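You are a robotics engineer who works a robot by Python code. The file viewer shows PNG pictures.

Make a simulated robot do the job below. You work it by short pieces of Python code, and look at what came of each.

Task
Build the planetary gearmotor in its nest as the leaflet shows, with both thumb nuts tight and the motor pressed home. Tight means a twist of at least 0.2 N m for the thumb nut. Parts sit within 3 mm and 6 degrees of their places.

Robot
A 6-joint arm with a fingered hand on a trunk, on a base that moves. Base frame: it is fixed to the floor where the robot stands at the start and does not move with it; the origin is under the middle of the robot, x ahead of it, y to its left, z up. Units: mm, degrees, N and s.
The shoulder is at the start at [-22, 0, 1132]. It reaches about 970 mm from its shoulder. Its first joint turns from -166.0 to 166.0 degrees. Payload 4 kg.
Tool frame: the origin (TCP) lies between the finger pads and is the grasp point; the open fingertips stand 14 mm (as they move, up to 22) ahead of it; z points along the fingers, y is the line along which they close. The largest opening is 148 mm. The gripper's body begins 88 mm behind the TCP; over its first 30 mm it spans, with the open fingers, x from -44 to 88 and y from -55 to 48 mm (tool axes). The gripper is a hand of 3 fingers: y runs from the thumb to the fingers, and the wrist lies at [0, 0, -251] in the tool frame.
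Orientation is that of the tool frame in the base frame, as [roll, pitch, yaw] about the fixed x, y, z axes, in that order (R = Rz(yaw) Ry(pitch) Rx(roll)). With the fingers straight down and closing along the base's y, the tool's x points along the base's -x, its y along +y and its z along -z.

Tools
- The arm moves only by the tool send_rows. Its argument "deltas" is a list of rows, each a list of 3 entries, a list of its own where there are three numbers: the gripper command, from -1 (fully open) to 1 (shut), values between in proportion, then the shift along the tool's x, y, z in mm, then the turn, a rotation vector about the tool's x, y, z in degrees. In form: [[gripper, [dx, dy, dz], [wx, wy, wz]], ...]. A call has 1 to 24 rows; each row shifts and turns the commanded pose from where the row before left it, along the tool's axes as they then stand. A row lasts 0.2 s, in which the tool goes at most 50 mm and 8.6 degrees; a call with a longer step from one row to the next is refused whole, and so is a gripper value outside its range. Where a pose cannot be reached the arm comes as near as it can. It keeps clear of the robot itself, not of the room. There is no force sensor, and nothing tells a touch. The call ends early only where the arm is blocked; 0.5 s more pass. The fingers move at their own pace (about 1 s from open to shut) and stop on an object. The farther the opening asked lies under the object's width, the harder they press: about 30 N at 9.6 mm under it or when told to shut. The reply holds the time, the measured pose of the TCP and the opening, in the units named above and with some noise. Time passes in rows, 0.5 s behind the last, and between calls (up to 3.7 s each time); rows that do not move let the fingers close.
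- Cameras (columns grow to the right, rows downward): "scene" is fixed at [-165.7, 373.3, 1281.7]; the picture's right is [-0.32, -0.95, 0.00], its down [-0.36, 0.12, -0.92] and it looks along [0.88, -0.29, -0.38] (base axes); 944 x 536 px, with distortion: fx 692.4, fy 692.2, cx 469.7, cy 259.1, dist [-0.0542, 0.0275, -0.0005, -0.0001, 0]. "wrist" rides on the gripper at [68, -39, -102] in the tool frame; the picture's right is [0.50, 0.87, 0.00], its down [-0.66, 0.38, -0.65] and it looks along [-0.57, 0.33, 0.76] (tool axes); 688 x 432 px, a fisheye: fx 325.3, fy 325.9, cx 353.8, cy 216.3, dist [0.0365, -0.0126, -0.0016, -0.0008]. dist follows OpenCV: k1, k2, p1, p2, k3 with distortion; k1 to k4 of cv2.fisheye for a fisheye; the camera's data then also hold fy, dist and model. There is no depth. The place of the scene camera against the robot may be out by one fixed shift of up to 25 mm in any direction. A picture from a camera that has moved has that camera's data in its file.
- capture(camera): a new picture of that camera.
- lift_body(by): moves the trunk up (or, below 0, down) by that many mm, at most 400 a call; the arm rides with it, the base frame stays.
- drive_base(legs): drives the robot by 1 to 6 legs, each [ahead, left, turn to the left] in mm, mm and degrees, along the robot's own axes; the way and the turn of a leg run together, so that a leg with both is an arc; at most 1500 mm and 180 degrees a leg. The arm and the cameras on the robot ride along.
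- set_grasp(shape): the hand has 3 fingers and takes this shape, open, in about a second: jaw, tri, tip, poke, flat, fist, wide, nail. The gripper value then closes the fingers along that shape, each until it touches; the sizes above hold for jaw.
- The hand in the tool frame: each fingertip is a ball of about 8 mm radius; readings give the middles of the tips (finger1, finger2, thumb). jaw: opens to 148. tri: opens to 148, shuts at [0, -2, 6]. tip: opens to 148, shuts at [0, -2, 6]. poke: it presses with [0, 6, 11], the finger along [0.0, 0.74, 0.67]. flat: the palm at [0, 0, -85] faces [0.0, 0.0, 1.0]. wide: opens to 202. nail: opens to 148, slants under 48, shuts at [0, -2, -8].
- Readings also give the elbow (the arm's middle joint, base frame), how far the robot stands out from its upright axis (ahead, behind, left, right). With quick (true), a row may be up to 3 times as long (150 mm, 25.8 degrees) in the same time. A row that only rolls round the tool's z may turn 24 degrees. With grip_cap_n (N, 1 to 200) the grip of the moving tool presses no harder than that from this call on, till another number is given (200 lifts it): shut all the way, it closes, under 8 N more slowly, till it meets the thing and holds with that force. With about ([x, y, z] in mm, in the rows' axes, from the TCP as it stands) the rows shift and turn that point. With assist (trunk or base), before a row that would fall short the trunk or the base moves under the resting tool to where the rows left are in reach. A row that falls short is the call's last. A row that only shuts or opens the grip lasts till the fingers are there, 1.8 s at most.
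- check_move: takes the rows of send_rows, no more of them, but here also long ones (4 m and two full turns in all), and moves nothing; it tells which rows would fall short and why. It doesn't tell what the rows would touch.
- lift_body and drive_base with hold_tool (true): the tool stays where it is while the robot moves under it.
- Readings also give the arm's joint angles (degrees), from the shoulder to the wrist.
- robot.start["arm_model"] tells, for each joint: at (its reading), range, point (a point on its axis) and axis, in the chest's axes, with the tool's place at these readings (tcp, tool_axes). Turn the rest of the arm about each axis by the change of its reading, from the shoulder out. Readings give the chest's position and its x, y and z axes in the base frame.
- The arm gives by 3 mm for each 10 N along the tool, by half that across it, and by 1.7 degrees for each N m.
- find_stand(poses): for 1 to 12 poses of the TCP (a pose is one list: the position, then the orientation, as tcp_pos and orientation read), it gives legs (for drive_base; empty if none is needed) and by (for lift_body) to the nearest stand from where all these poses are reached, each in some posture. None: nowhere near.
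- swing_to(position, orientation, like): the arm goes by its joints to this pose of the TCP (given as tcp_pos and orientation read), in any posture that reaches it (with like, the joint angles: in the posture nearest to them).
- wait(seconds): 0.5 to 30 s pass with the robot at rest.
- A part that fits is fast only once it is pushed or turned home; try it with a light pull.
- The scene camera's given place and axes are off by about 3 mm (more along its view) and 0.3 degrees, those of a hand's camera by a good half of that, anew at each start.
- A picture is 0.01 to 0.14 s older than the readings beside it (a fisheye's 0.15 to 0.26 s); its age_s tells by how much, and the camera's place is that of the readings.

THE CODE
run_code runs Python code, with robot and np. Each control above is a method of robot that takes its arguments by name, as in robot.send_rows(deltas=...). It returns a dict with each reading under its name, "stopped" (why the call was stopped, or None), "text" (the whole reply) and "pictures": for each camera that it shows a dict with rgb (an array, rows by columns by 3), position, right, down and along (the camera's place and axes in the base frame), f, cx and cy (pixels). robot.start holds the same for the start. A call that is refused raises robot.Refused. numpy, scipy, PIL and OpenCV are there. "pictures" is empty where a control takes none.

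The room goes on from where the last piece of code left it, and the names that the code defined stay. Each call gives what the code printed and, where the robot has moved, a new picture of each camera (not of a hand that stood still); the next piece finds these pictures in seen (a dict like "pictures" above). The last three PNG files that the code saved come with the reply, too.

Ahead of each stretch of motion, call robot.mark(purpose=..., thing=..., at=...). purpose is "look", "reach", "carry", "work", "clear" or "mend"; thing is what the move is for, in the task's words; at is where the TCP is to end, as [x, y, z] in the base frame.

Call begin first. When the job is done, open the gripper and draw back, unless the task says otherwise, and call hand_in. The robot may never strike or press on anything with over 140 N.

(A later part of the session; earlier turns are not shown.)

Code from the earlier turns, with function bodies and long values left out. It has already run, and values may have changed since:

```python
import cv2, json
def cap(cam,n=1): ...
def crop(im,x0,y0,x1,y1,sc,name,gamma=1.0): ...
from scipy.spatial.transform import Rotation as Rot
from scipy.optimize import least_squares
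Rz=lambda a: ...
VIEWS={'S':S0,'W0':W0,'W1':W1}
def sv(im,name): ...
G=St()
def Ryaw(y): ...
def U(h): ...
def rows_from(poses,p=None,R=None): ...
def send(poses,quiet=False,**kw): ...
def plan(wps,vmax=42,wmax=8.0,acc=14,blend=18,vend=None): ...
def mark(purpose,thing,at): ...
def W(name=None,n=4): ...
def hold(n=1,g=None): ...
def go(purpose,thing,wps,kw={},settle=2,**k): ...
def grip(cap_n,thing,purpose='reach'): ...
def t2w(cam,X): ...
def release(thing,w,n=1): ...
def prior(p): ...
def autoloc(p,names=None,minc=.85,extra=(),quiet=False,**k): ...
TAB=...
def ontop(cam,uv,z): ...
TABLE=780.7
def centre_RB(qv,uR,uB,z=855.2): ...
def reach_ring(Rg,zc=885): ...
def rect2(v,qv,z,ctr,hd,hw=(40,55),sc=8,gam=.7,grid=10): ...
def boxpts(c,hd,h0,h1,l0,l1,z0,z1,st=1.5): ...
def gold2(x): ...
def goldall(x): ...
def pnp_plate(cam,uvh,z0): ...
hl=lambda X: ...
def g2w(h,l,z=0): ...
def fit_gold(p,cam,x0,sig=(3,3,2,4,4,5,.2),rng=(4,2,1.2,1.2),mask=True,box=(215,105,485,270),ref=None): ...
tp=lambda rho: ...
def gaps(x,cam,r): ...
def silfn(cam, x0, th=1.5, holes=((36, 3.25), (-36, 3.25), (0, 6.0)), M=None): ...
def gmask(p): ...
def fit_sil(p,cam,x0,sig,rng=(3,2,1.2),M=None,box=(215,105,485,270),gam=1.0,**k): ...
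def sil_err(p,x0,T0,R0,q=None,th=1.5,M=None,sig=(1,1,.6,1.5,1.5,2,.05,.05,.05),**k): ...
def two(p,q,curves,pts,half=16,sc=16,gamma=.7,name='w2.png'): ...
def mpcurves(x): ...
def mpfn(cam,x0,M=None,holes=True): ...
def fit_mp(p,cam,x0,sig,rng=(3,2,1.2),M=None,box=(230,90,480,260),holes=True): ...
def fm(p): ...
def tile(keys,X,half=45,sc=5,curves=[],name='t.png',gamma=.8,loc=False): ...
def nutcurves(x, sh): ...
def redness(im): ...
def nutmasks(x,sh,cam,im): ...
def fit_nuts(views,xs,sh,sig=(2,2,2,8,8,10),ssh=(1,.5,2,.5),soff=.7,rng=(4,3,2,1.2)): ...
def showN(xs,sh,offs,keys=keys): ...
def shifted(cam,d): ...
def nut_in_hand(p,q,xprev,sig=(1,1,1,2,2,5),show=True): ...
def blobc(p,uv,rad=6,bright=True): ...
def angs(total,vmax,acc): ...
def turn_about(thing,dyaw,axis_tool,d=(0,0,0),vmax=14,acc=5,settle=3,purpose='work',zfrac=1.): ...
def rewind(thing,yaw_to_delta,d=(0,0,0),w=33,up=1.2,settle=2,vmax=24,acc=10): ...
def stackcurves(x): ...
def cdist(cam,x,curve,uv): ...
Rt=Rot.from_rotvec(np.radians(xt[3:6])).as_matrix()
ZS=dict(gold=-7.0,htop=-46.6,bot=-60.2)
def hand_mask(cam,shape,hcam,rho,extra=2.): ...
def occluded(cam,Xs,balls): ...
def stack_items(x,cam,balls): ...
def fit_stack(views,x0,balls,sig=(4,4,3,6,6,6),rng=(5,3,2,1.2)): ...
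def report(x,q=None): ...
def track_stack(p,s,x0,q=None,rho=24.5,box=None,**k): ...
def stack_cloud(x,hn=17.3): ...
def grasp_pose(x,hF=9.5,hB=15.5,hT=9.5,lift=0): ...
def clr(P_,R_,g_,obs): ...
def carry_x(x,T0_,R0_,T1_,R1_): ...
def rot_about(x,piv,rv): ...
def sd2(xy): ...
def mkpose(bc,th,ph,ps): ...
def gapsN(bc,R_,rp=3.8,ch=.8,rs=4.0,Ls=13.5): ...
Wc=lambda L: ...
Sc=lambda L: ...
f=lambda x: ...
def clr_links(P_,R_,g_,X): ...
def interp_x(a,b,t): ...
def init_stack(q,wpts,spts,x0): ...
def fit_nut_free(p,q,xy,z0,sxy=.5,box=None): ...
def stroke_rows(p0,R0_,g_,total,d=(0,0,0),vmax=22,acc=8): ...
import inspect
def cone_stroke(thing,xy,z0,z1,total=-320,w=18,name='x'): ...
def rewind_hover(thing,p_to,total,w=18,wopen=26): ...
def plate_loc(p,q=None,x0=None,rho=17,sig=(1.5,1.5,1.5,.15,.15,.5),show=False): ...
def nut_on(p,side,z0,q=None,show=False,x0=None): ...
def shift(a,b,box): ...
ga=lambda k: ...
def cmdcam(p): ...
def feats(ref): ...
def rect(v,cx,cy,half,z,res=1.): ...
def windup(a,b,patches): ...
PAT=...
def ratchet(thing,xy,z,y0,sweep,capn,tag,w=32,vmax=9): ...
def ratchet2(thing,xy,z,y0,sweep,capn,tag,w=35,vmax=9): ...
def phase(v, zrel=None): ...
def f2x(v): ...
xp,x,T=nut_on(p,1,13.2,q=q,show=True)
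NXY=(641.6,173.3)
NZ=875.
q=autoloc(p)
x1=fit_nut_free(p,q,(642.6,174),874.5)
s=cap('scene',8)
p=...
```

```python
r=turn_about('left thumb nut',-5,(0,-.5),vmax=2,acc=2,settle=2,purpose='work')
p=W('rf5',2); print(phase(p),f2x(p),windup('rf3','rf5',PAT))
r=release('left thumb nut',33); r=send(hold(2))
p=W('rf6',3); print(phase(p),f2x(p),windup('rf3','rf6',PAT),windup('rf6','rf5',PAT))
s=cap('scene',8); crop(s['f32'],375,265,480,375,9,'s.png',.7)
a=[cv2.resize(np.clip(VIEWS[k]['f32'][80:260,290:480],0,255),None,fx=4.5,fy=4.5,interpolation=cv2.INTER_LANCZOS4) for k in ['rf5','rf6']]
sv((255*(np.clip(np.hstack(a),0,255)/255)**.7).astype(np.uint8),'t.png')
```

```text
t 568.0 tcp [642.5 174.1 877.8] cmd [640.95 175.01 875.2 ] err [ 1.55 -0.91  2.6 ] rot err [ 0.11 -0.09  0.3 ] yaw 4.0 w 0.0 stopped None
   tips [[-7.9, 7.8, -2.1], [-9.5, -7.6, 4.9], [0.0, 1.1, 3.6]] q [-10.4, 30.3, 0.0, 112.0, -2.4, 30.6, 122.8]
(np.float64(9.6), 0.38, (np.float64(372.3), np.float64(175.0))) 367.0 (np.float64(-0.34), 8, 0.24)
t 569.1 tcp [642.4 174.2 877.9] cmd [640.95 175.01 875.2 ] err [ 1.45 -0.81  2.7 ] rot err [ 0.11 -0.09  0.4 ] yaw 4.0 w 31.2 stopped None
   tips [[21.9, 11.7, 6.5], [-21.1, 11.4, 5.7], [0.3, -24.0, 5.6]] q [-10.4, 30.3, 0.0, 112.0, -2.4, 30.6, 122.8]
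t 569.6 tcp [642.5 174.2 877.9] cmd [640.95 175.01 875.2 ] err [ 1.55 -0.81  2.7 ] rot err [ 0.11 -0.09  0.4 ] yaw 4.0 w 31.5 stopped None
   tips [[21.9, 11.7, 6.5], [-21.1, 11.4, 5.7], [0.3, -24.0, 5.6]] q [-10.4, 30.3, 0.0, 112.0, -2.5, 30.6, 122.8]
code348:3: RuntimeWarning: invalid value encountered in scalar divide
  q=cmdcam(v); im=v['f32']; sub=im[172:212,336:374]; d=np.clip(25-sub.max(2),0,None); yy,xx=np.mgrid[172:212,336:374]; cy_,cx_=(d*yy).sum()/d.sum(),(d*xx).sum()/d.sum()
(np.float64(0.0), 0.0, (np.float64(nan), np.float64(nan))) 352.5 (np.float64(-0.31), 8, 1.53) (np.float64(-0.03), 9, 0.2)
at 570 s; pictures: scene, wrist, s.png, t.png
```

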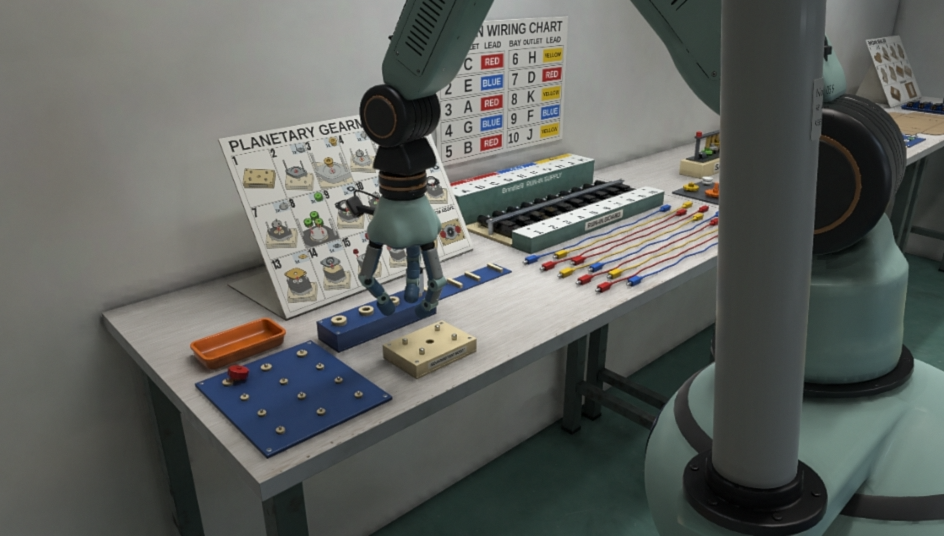

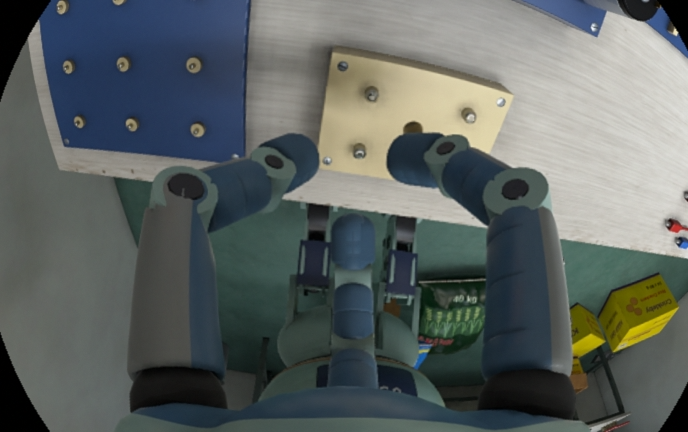

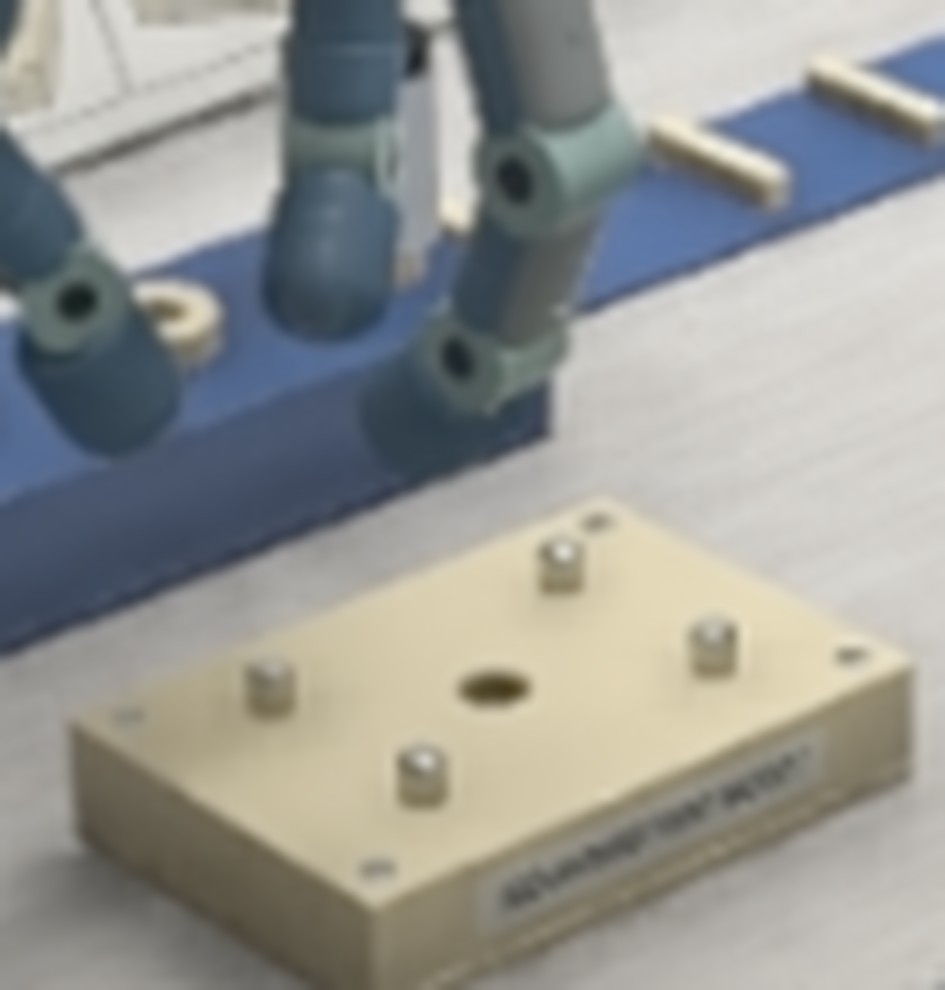

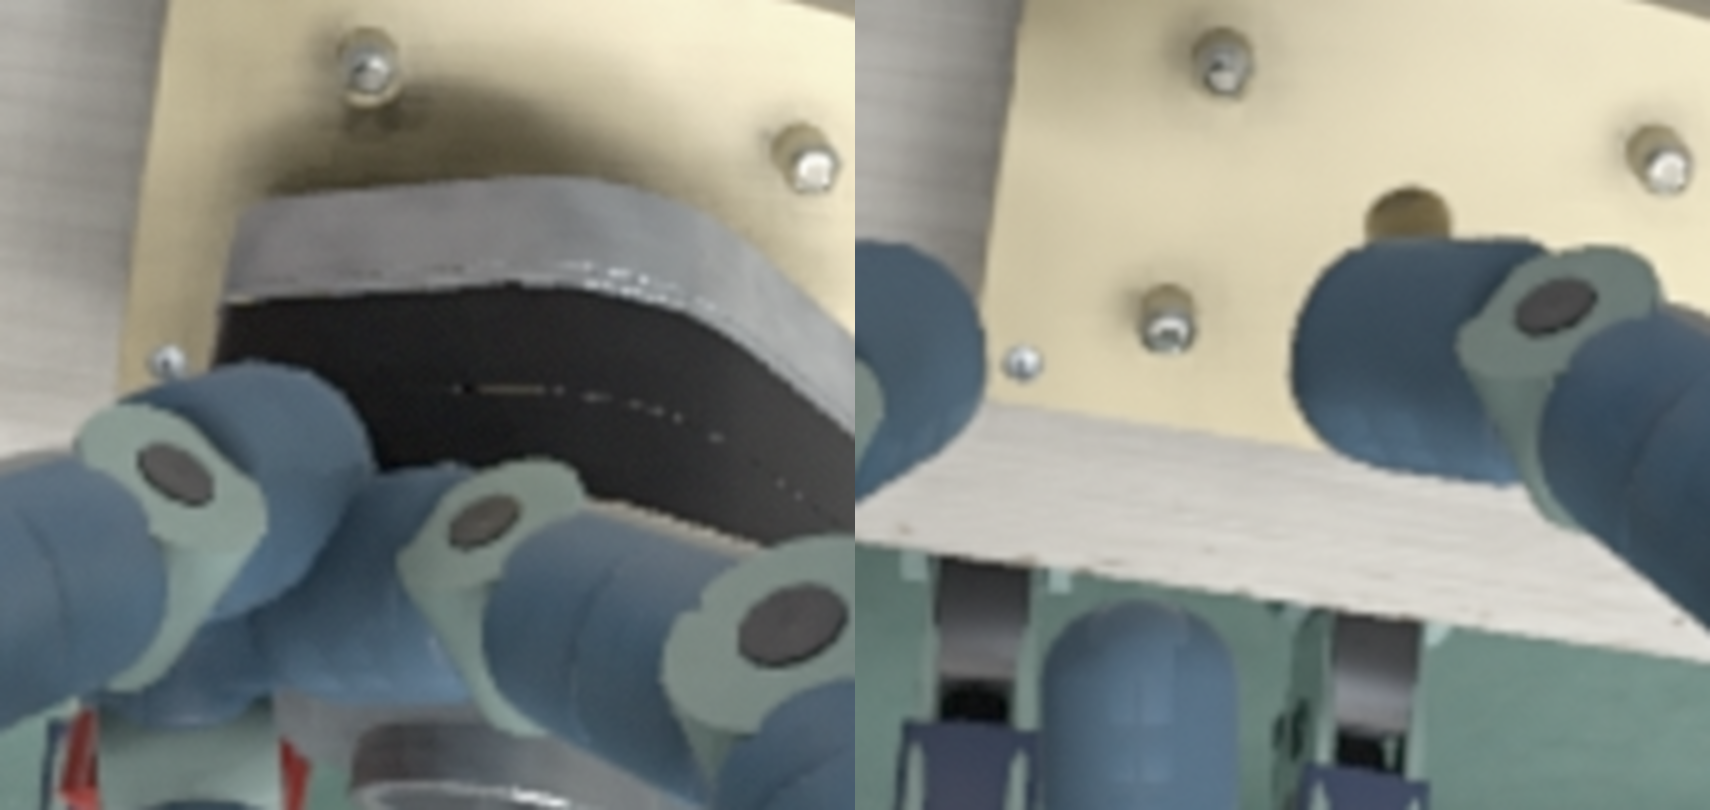

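```python
s=cap('scene',16); VIEWS['s_fall']=s; p=W('fall0',8)
crop(s['f32'],300,300,944,536,2.4,'s.png',.55)
crop(p['f32'],100,180,560,432,3.4,'w.png',.6)
crop(VIEWS['rf5']['f32'],0,0,688,432,2,'t.png',.7)
```

```text
at 570 s; pictures: s.png, w.png, t.png
```

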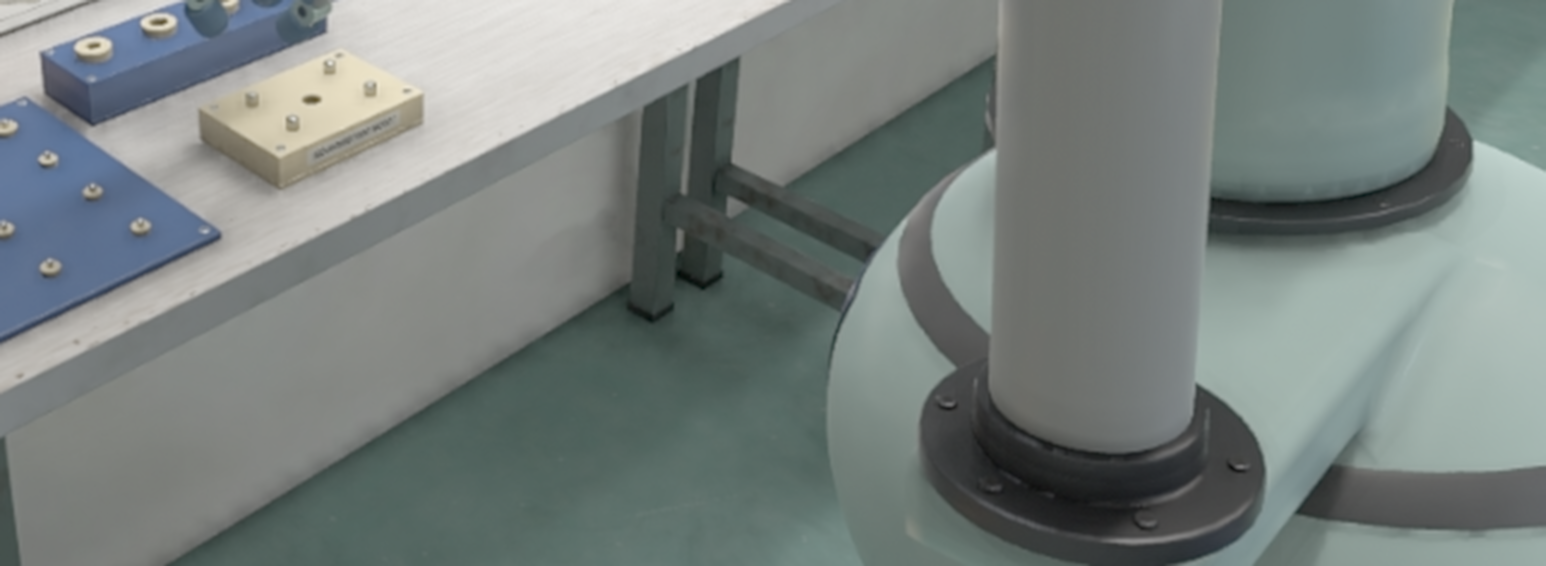

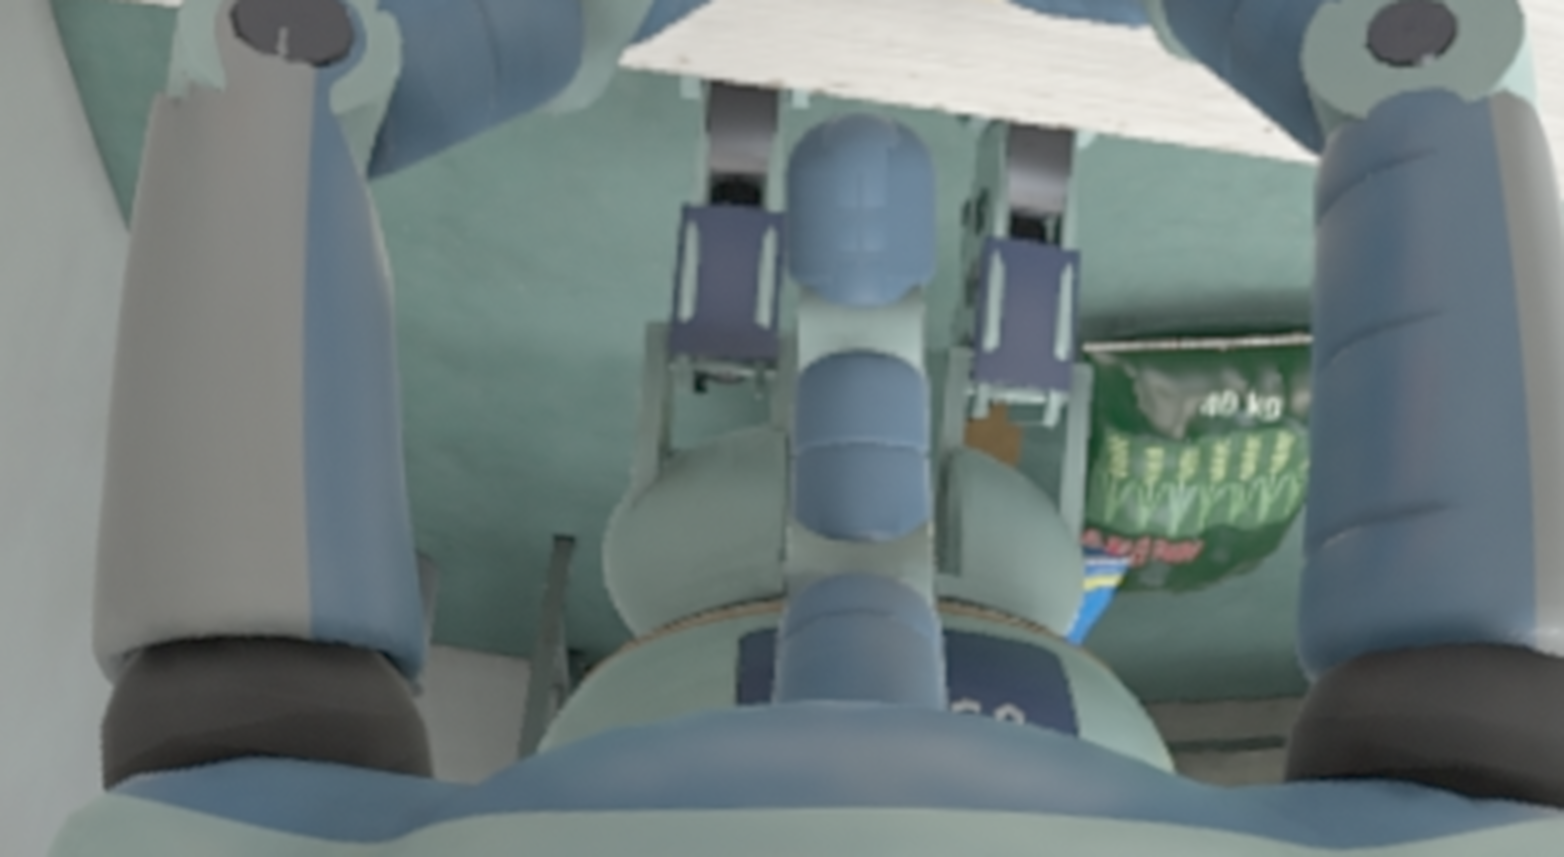

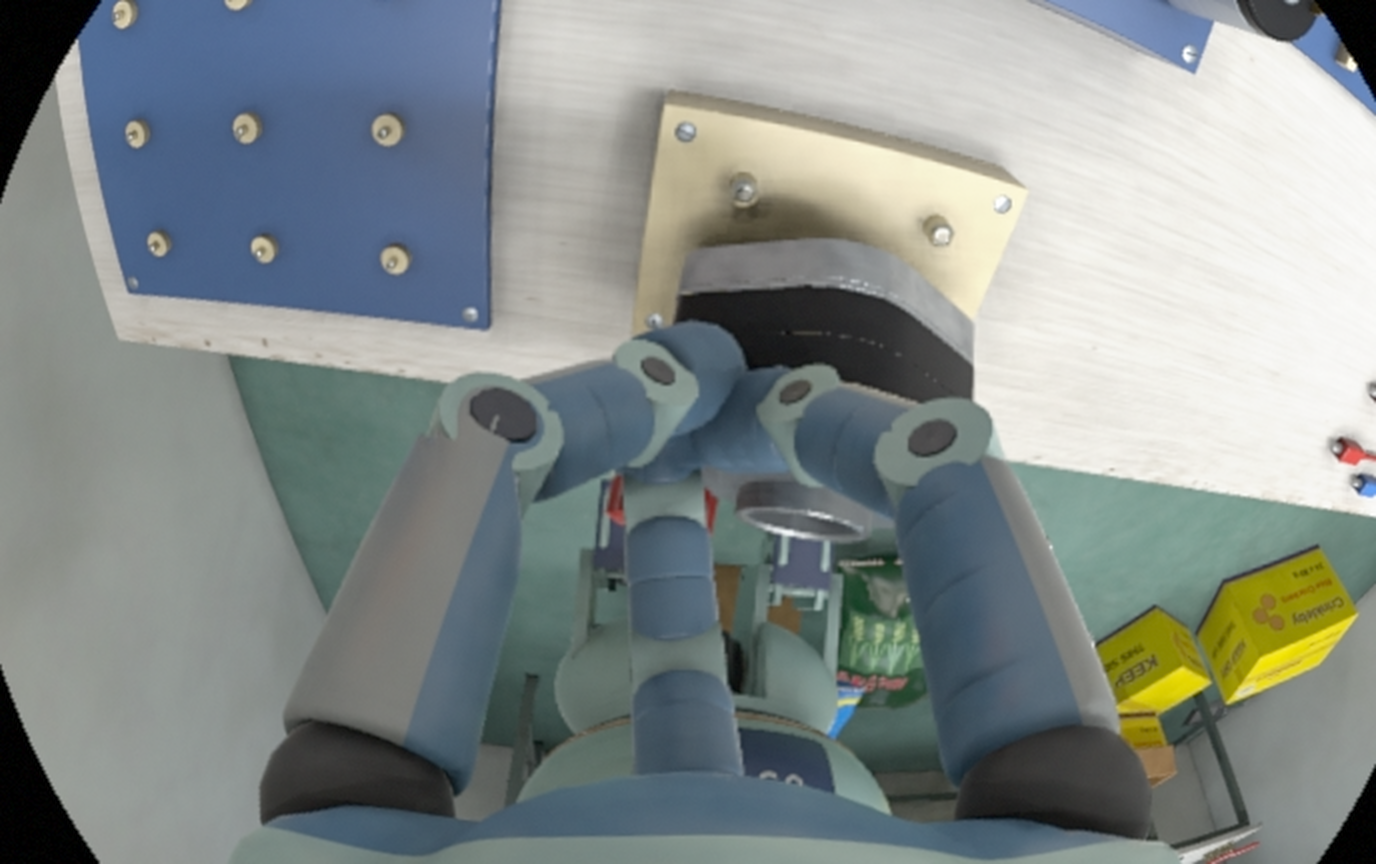

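```python
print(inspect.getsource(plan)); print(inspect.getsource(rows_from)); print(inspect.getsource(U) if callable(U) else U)
q=autoloc(VIEWS['fall0'])
for uv in [(62,170),(230,191),(520,237),(680,257)]:
    X=ontop(q,uv,TABLE); print(X.round(0),(Rz(-24.3)@X).round(0))
for uv in [(318,218),(405,226),(313,262),(402,268)]:
    for z in (0,150):
        X=ontop(q,uv,z); print(uv,z,X.round(0),(Rz(-24.3)@X).round(0))
print((Rz(-24.3)@np.array([280,-85.6,0])).round(0),(Rz(-24.3)@np.array([658,141,0])).round(0))
```

```text
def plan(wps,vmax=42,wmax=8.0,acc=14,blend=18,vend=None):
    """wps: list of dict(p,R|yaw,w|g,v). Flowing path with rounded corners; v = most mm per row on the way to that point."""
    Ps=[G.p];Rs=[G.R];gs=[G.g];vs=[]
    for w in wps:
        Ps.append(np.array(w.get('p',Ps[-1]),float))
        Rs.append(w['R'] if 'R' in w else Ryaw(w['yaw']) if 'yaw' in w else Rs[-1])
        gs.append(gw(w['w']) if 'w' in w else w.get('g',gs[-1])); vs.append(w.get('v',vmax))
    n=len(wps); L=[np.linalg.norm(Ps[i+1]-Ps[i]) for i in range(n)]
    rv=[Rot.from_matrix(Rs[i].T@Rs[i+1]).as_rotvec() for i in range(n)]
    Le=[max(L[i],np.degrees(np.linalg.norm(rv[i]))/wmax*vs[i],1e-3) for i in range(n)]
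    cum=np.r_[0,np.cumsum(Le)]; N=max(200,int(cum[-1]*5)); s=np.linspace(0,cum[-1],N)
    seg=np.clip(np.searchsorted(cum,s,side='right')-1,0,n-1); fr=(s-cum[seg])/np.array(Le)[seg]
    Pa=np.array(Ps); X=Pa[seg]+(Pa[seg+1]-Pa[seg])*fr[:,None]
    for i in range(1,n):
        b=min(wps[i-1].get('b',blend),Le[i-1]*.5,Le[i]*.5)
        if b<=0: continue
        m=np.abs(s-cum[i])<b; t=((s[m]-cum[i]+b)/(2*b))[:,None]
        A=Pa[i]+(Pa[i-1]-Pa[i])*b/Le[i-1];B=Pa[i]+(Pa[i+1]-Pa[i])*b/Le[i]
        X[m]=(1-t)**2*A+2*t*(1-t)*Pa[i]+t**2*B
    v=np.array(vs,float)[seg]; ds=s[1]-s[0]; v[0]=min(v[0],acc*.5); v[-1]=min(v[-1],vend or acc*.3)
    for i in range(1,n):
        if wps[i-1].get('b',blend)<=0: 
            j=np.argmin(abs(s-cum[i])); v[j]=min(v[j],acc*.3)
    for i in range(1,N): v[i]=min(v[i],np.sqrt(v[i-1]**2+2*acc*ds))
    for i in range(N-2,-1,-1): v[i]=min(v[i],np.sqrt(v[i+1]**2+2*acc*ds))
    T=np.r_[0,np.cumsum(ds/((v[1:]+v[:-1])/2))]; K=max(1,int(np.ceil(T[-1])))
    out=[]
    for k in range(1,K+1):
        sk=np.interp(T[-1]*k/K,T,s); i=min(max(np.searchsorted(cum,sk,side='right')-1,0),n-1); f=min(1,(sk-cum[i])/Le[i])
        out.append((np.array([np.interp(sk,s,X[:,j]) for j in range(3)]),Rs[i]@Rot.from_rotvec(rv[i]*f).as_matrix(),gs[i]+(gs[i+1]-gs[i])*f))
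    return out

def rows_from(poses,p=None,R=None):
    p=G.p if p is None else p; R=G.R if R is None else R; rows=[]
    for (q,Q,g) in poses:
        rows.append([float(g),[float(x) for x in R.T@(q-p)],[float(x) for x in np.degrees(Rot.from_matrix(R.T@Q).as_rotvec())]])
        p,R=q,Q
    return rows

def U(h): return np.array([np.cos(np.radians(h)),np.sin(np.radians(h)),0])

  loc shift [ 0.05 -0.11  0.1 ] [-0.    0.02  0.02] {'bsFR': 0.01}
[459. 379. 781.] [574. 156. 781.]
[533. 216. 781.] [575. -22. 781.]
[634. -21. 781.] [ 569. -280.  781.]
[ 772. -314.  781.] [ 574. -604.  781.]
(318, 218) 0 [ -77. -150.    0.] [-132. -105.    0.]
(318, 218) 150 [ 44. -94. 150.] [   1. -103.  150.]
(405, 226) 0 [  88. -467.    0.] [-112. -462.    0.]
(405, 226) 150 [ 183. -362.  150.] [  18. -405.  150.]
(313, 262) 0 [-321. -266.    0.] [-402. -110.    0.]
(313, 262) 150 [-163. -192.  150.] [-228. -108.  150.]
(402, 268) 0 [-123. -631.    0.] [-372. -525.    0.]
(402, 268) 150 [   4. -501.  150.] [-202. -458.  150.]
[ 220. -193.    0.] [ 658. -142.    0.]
at 570 s; pictures: none, as the robot has not moved
```

```python
def uvz(u,v,z): return Rz(24.3)@np.array([u,v,z],float)
def touv(X): return (np.atleast_2d(X)@Rz(24.3)).squeeze()
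def tilt(R,deg,head=24.3):
    # lean the tool's z toward heading 'head' by deg
    ax=np.cross([0,0,-1],U(head)); return Rot.from_rotvec(np.radians(deg)*ax).as_matrix()@R
Rl=tilt(Ryaw(-5.7),22)
wps=[dict(p=uvz(600,-130,905),w=90,R=tilt(Ryaw(0),6)),dict(p=uvz(505,-145,905),R=Rl,w=140)]
ps=plan(wps); c=robot.check_move(deltas=rows_from(ps)); print(c['text'][:600])
```

```text
would fall short: row 5, 6, 7 (row 5: joint 6 at its end (1 is at the shoulder); short by 18.0 mm and 3.0 degrees; the last pose is in reach with the trunk moved by -150.0 mm; with assist the robot looks for a place from which the rows are in reach)
fingertips at the last pose, as now bent (base frame): [[543.0, 61.0, 906.0], [503.0, 66.0, 892.0], [525.0, 99.0, 906.0]]
at 570 s; pictures: scene, wrist
```

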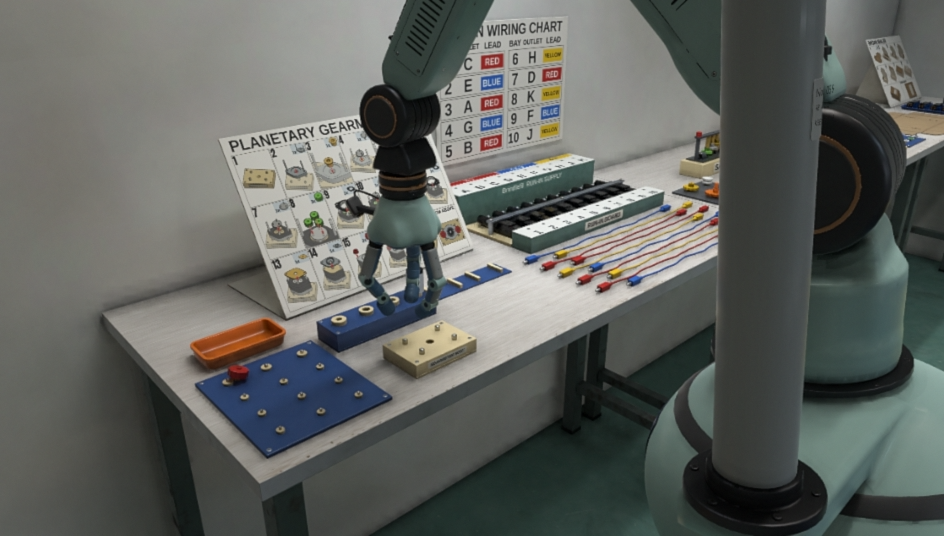

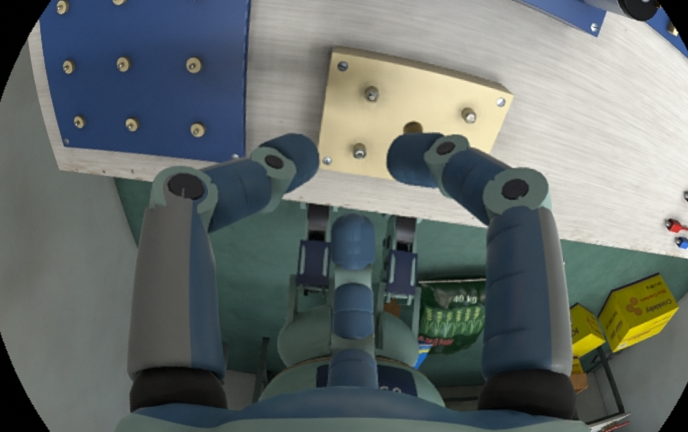

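```python
wps=[dict(p=uvz(610,-100,905),w=80,yaw=30),dict(p=uvz(500,-50,905),yaw=84.3,w=146)]
ps=plan(wps); c=robot.check_move(deltas=rows_from(ps)); print(c['text'][:300])
if 'would fall short' not in c['text'] or 'none' in c['text'][:40].lower():
    r=go('mend','gearbox',wps,settle=2); p=W('fall1',8); crop(p['f32'],0,0,688,432,2.4,'w.png',.65)
```

```text
every row is in reach
fingertips at the last pose, as now bent (base frame): [[491.0, 178.0, 901.0], [488.0, 136.0, 901.0], [454.0, 160.0, 901.0]]
t 572.9 tcp [477.3 157.6 906.3] cmd [476.28 160.19 905.  ] err [ 1.02 -2.59  1.3 ] rot err [-0.03 -0.3   0.5 ] yaw 84.3 w 146.5 stopped None
   tips [[69.9, 41.5, 5.5], [-69.8, 39.2, 5.3], [-0.1, -81.2, 6.1]] q [-25.0, 14.8, 0.0, 137.7, -9.0, 21.0, 63.3]
at 573 s; pictures: scene, wrist, w.png
```

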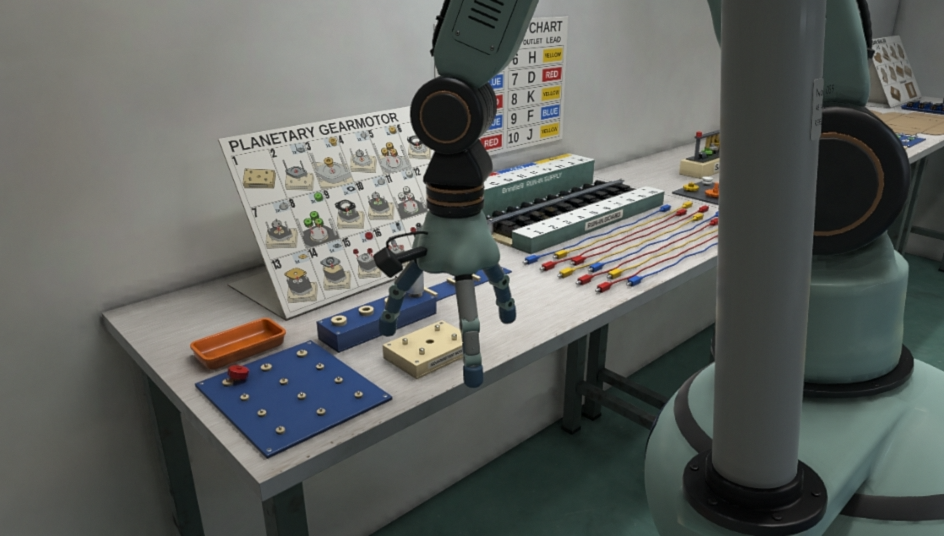

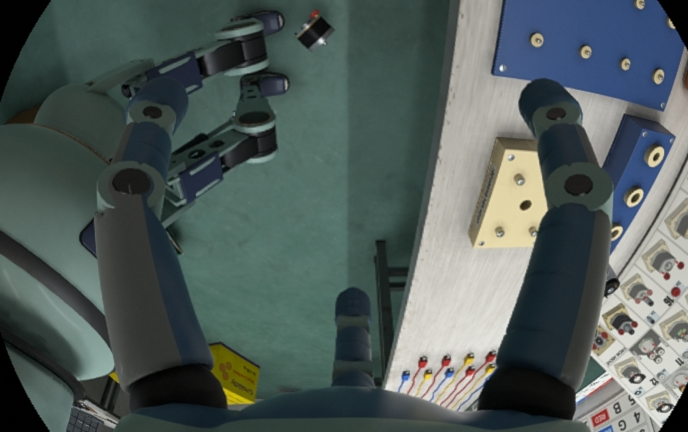

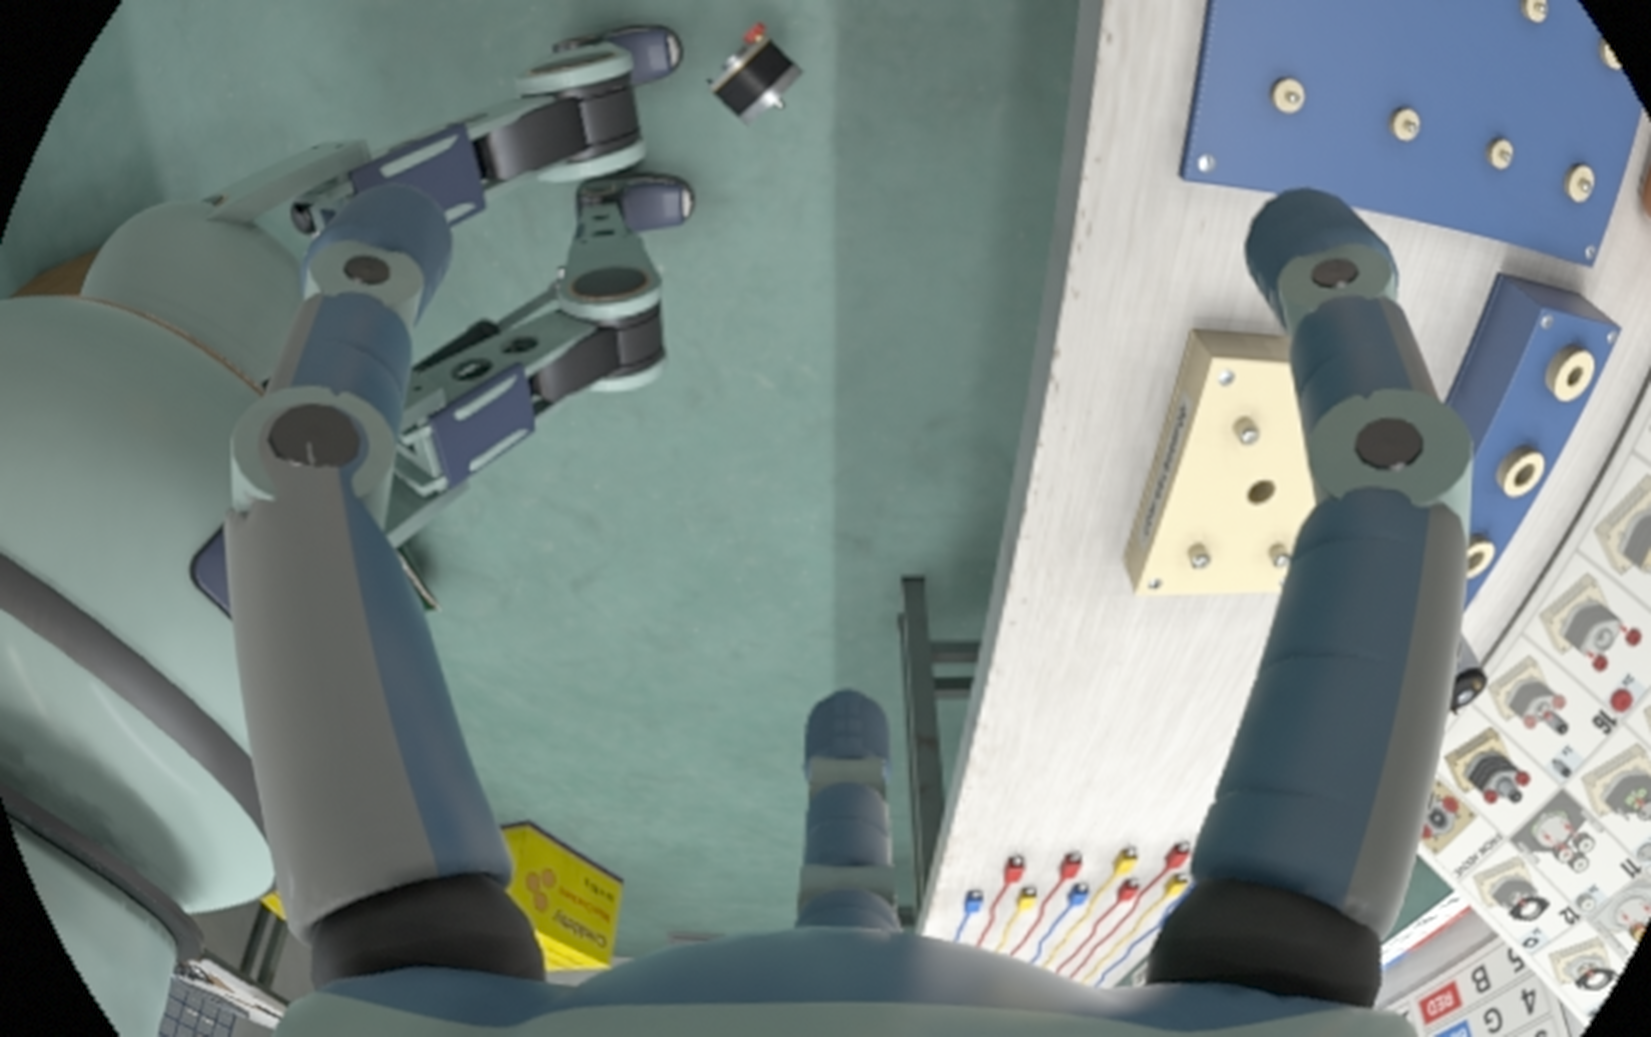

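```python
p=VIEWS['fall1']; q=prior(p); crop(p['f32'],270,0,360,70,14,'wz.png',.7)
for n_,uv,z in [('box',(315,32),28),('nut',(314.5,13.5),20),('shaft',(326,43.5),22),('Ltoe',(284,20),20),('Rtoe',(288,83),20),('Lknee',(266,45),400),('leg',(381,240),0)]:
    X=ontop(q,uv,z); print(n_,X.round(0),touv(X).round(0))
XB=ontop(q,(315,32),28)
print(G.last['text'])
def ori(R): return [float(a) for a in Rot.from_matrix(R).as_euler('xyz',degrees=True)]
for z in (20,35,60,100,150,250):
    for tl in (0,):
        try: f=robot.find_stand(poses=[[float(XB[0]),float(XB[1]),z]+ori(tilt(Ryaw(84),tl))]); print(z,tl,f['text'][:300])
        except Exception as e: print(z,e)
```

```text
box [411.  50.  28.] [ 396. -124.   28.]
nut [389.  99.  20.] [395. -69.  20.]
shaft [454.  29.  22.] [ 426. -161.   22.]
Ltoe [313.  49.  20.] [306. -84.  20.]
Rtoe [ 393. -133.   20.] [ 304. -283.   20.]
Lknee [349.  63. 400.] [344. -86. 400.]
leg [ 983. -636.    0.] [ 634. -984.    0.]
time: 572.9
tcp_pos: [477.3, 157.6, 906.3]
orientation: [179.7, 0.0, 84.8]
width: 146.5
shape: jaw
fingertips: [[69.9, 41.5, 5.5], [-69.8, 39.2, 5.3], [-0.1, -81.2, 6.1]]
joint angles: [-25.0, 14.8, 0.0, 137.7, -9.0, 21.0, 63.3]
elbow: [387.9, 26.3, 1465.7]
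joints allow a turn about the tool's z of: [110.0, -230.0]
trunk travel left (down, up): [-281.0, 36.0]
robot x, y, heading: [280.0, -85.6, 24.7]
stands out: [362.0, 273.0, 348.0, 260.0]
chest position: [233.8, -105.1, 1136.3]
chest axes: [[0.9009, 0.4155, -0.1256], [-0.4188, 0.9081, 0.0], [0.1141, 0.0526, 0.9921]]
20 0 legs: None
by: None
35 0 legs: None
by: None
60 0 legs: None
by: None
100 0 legs: [[-75.0, -150.0, 0.0]]
by: -200.0
150 0 legs: [[150.0, -225.0, 0.0]]
by: -200.0
250 0 legs: [[-150.0, 0.0, 0.0]]
by: -200.0
at 574 s; pictures: scene, wrist, wz.png
```

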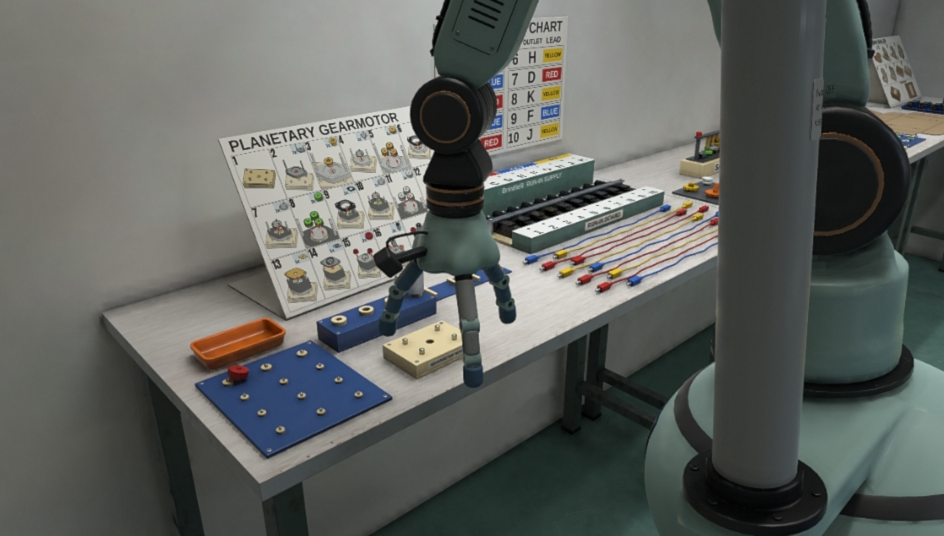

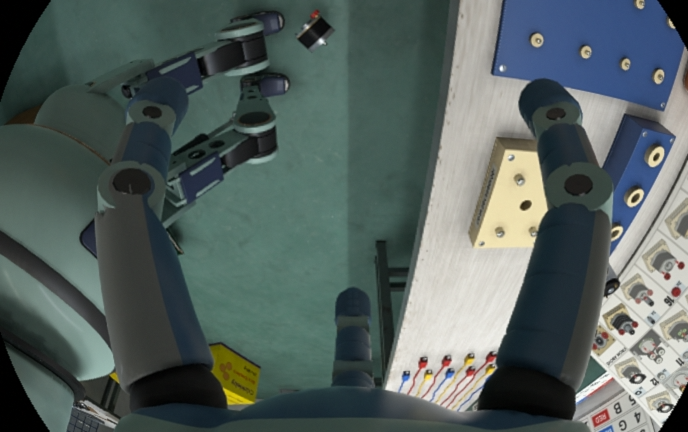

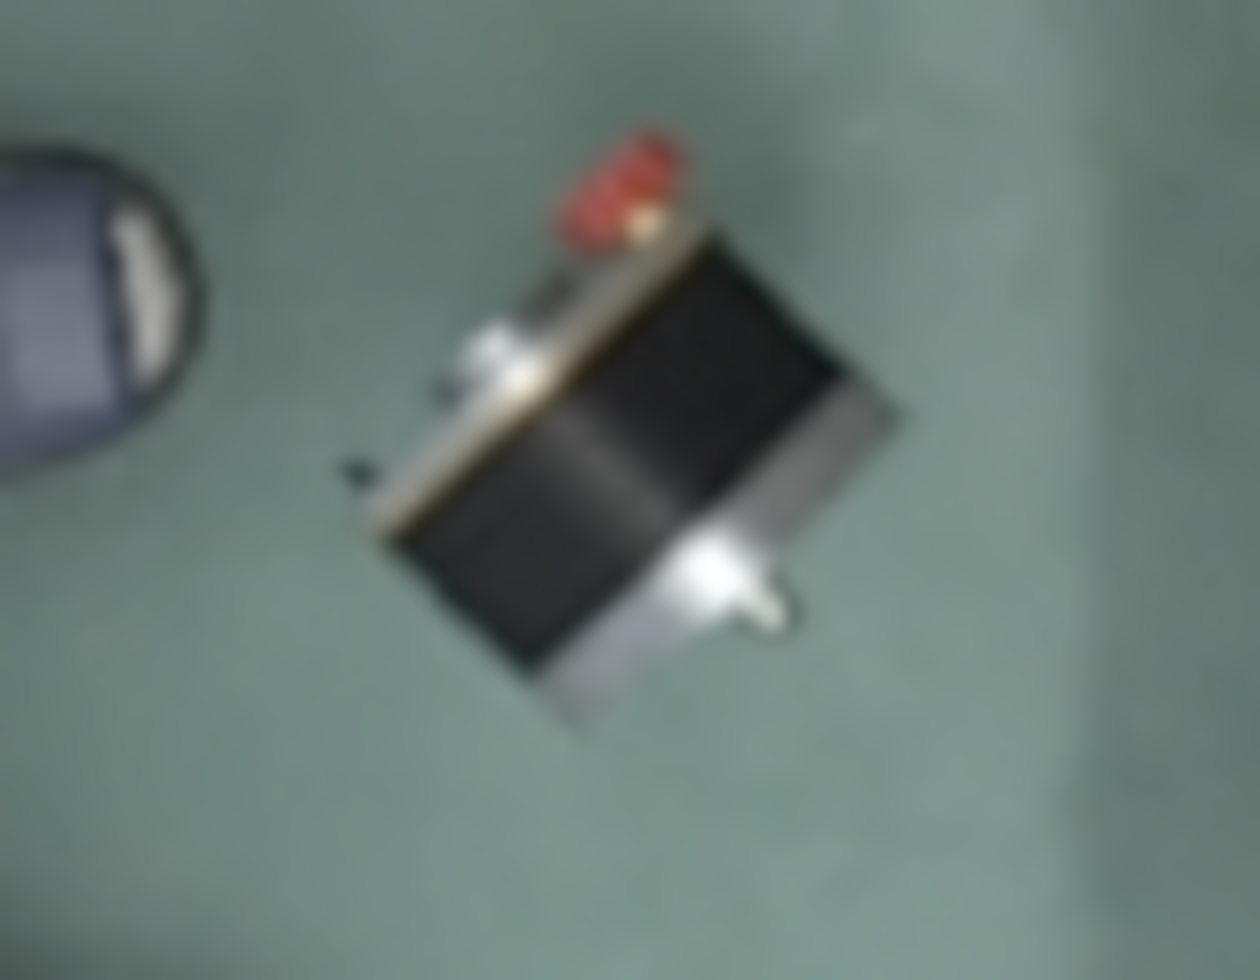

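```python
print(TAB, ZS)
am=robot.start['arm_model']; AT=np.array(am['at']); AXS=np.array(am['axis']); PTS=np.array(am['point']); RNG=np.array(am['range'])
def chest(r): return np.array(r['chest_position']),np.array(r['chest_axes']).T
def fk(q,ch):
    R=np.eye(3); t=np.zeros(3); J=[]
    for i in range(7):
        J.append(R@PTS[i]+t)
        if i==2: continue
        Ri=Rot.from_rotvec(AXS[i]/np.linalg.norm(AXS[i])*np.radians(q[i]-AT[i])).as_matrix()
        t=t+R@(PTS[i]-Ri@PTS[i]); R=R@Ri
    T=R@np.array(am['tcp'])+t; Rt=R@np.array(am['tool_axes']).T
    return ch[0]+ch[1]@T,ch[1]@Rt,np.array(J)@ch[1].T+ch[0]
print(G.last.keys())
ch=chest(G.last); T,Rt,J=fk(G.last['joint_angles'],ch); print(T,G.last['tcp_pos'],ori(Rt)); print(touv(J).round(0))
print(robot.start['text'][:1500])
```

```text
{'F': array([[  5.7,  22.4,  -6.2,  37.9, -36.8],
       [ 15.3,  31.7,  -7.3,  46.5, -37.5],
       [ 25.7,  41.5,  -7.8,  53.5, -39.4],
       [ 48.5,  60.7, -11.2,  64.6, -44.7],
       [ 82. ,  78.5, -14.6,  67. , -46.3]]), 'T': array([[  6. ,  16. , -12. ,  39. , -36. ],
       [ 15.3,  25.3, -12.4,  47.8, -37.4],
       [ 26. ,  36.9, -13. ,  56.6, -40. ],
       [ 49. ,  54.4, -14.5,  67.1, -45.2],
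       [ 82. ,  79. , -15. ,  66.5, -46. ]])} {'gold': -7.0, 'htop': -46.6, 'bot': -60.2}
dict_keys(['stopped', 'text', 'time', 'tcp_pos', 'orientation', 'width', 'shape', 'fingertips', 'joint angles', 'elbow', "joints allow a turn about the tool's z of", 'trunk travel left (down, up)', 'robot x, y, heading', 'stands out', 'chest position', 'chest axes', 'pictures'])
Traceback (most recent call last):
  File "code361", line 14, in <module>
    ch=chest(G.last); T,Rt,J=fk(G.last['joint_angles'],ch); print(T,G.last['tcp_pos'],ori(Rt)); print(touv(J).round(0))
  File "code361", line 3, in chest
    def chest(r): return np.array(r['chest_position']),np.array(r['chest_axes']).T
                                  ~^^^^^^^^^^^^^^^^^^
KeyError: 'chest_position'
at 574 s; pictures: none, as the robot has not moved
```

```python
def chest(r): return np.array(r['chest position']),np.array(r['chest axes']).T
ch=chest(G.last); T,Rt,J=fk(G.last['joint angles'],ch); print(T,G.last['tcp_pos'],ori(Rt)); print(touv(J).round(0))
print(robot.start['text'][:900])
# lowest z that find_stand accepts, at several places round the robot (robot frame), without caring for legs
bx,by_,bh=G.last['robot x, y, heading']
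for (a,l) in [(400,0),(350,200),(250,300),(100,350),(350,-200),(250,-300),(100,-350),(0,-350)]:
    X=np.array([bx,by_,0])+Rz(bh)@np.array([a,l,0.]); out=[]
    for z in (95,80,65):
        f=robot.find_stand(poses=[[float(X[0]),float(X[1]),z]+ori(Ryaw(84))]); out.append((z,f.get('legs'),f.get('by')))
    print((a,l),out)
```

```text
[477.48 158.47 907.55] [477.3, 157.6, 906.3] [179.75047368180043, -0.05830882854687122, 84.67514089526868]
[[ 179. -192.  966.]
 [ 200. -192. 1133.]
 [ 239. -179. 1237.]
 [ 362. -135. 1467.]
 [ 428.  -98. 1377.]
 [ 499.  -52. 1158.]
 [ 500.  -52. 1088.]]
time: 0.0
tcp_pos: [346.1, -221.7, 1019.7]
orientation: [179.9, 0.0, 179.9]
width: 147.8
shape: jaw
fingertips: [[70.8, 40.4, 6.0], [-70.5, 41.2, 5.6], [-0.2, -82.3, 6.6]]
joint angles: [32.4, 11.7, 0.0, 115.0, 5.3, 47.3, -125.7]
elbow: [117.4, -61.0, 1476.6]
trunk travel left (down, up): [-281.0, 36.0]
robot x, y, heading: [-3.0, 1.3, -0.1]
stands out: [429.0, 273.0, 348.0, 312.0]
chest position: [-52.3, -1.3, 1135.6]
chest axes: [[0.9921, 0.0, -0.1256], [0.0, 1.0, 0.0], [0.1256, 0.0, 0.9921]]
(400, 0) [(95, [[150.0, -225.0, 0.0]], -200.0), (80, None, None), (65, None, None)]
(350, 200) [(95, None, None), (80, None, None), (65, None, None)]
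(250, 300) [(95, None, None), (80, None, None), (65, None, None)]
(100, 350) [(95, [[-150.0, 150.0, 0.0]], -200.0), (80, [[-150.0, 150.0, 0.0]], -200.0), (65, None, None)]
(350, -200) [(95, [[75.0, -375.0, 0.0]], -200.0), (80, [[75.0, -375.0, 0.0], [0.0, 0.0, -30.0]], -200.0), (65, None, None)]
(250, -300) [(95, [[-75.0, -375.0, 0.0]], -200.0), (80, None, None), (65, None, None)]
(100, -350) [(95, [[-225.0, -450.0, 0.0]], -200.0), (80, None, None), (65, None, None)]
(0, -350) [(95, None, None), (80, None, None), (65, None, None)]
at 574 s; pictures: scene, wrist
```

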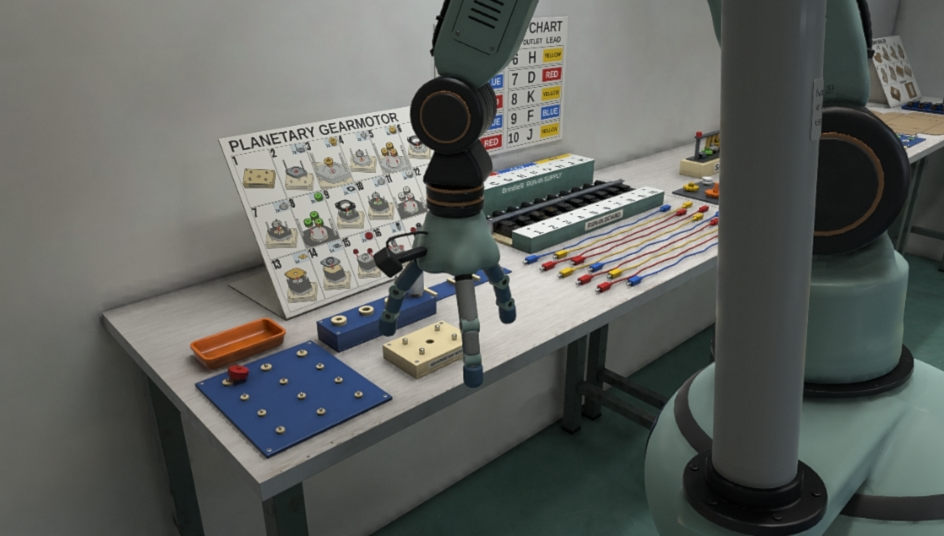

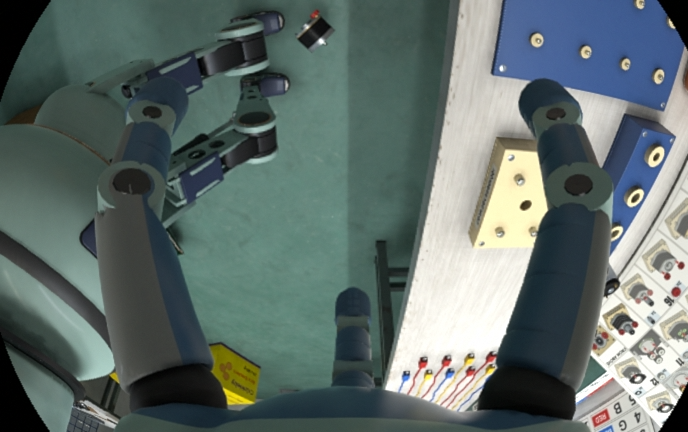

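```python
def ray(q,uv):
    X=ontop(q,uv,0); return q['position'],(X-q['position'])/np.linalg.norm(X-q['position'])
q0=autoloc(VIEWS['fall0'],quiet=True); q1=prior(VIEWS['fall1'])
for n_,q_,uv in [('sack L',q0,(420,281)),('sack R',q0,(485,278)),('ybox',q0,(613,298)),('ybox2',q0,(578,304)),('sack corner',q1,(181,252)),('ybox',q1,(219,343))]:
    print(n_,[touv(ontop(q_,uv,z)).round(0).tolist() for z in (0,150,300)])
# lowest wrist height vs radius/azimuth for a full squat
def solve(T,Rt,ch,q0):
    idx=[0,1,3,4,5,6]
    def f(y):
        q=np.zeros(7); q[idx]=y; t,R,_=fk(q,ch); return np.r_[t-T,np.degrees(Rot.from_matrix(R@Rt.T).as_rotvec())*3]
    s=least_squares(f,np.clip(np.array(q0,float)[idx],RNG[idx,0]+.01,RNG[idx,1]-.01),bounds=(RNG[idx,0],RNG[idx,1])); q=np.zeros(7); q[idx]=s.x; return q,float(np.linalg.norm(s.fun))
ch0=(np.array([-52.3,0,1135.6-281]),np.array(robot.start['chest axes']).T)
for az in (30,45,60):
    out=[]
    for r_ in (260,300,340,380):
        best=None
        for q3 in np.arange(5,90,.5):
            for q1_ in (-az,):
                t,R,J=fk([q1_,118,0,q3,0,0,0],ch0); w_=J[5]
                if best is None or abs(np.hypot(*w_[:2])-r_)<best[0]: best=(abs(np.hypot(*w_[:2])-r_),w_.round(0).tolist(),q3)
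        out.append(best[1:])
    print(az,out)
```

```text
Traceback (most recent call last):
  File "code109", line 5, in ontop
    def ontop(cam,uv,z): return np.array(onz(cam,np.array([uv],float),z)).ravel()
                                         ~~~^^^^^^^^^^^^^^^^^^^^^^^^^^^^
  File "code3", line 33, in onz
    d=ray(p,uv); t=(z-p['position'][2])/d[:,2]
  File "code363", line 2, in ray
    X=ontop(q,uv,0); return q['position'],(X-q['position'])/np.linalg.norm(X-q['position'])
  File "code109", line 5, in ontop
    def ontop(cam,uv,z): return np.array(onz(cam,np.array([uv],float),z)).ravel()
                                                 ~~~~~~~~^^^^^^^^^^^^
ValueError: setting an array element with a sequence. The requested array would exceed the maximum number of dimension of 64.
at 574 s; pictures: none, as the robot has not moved
```

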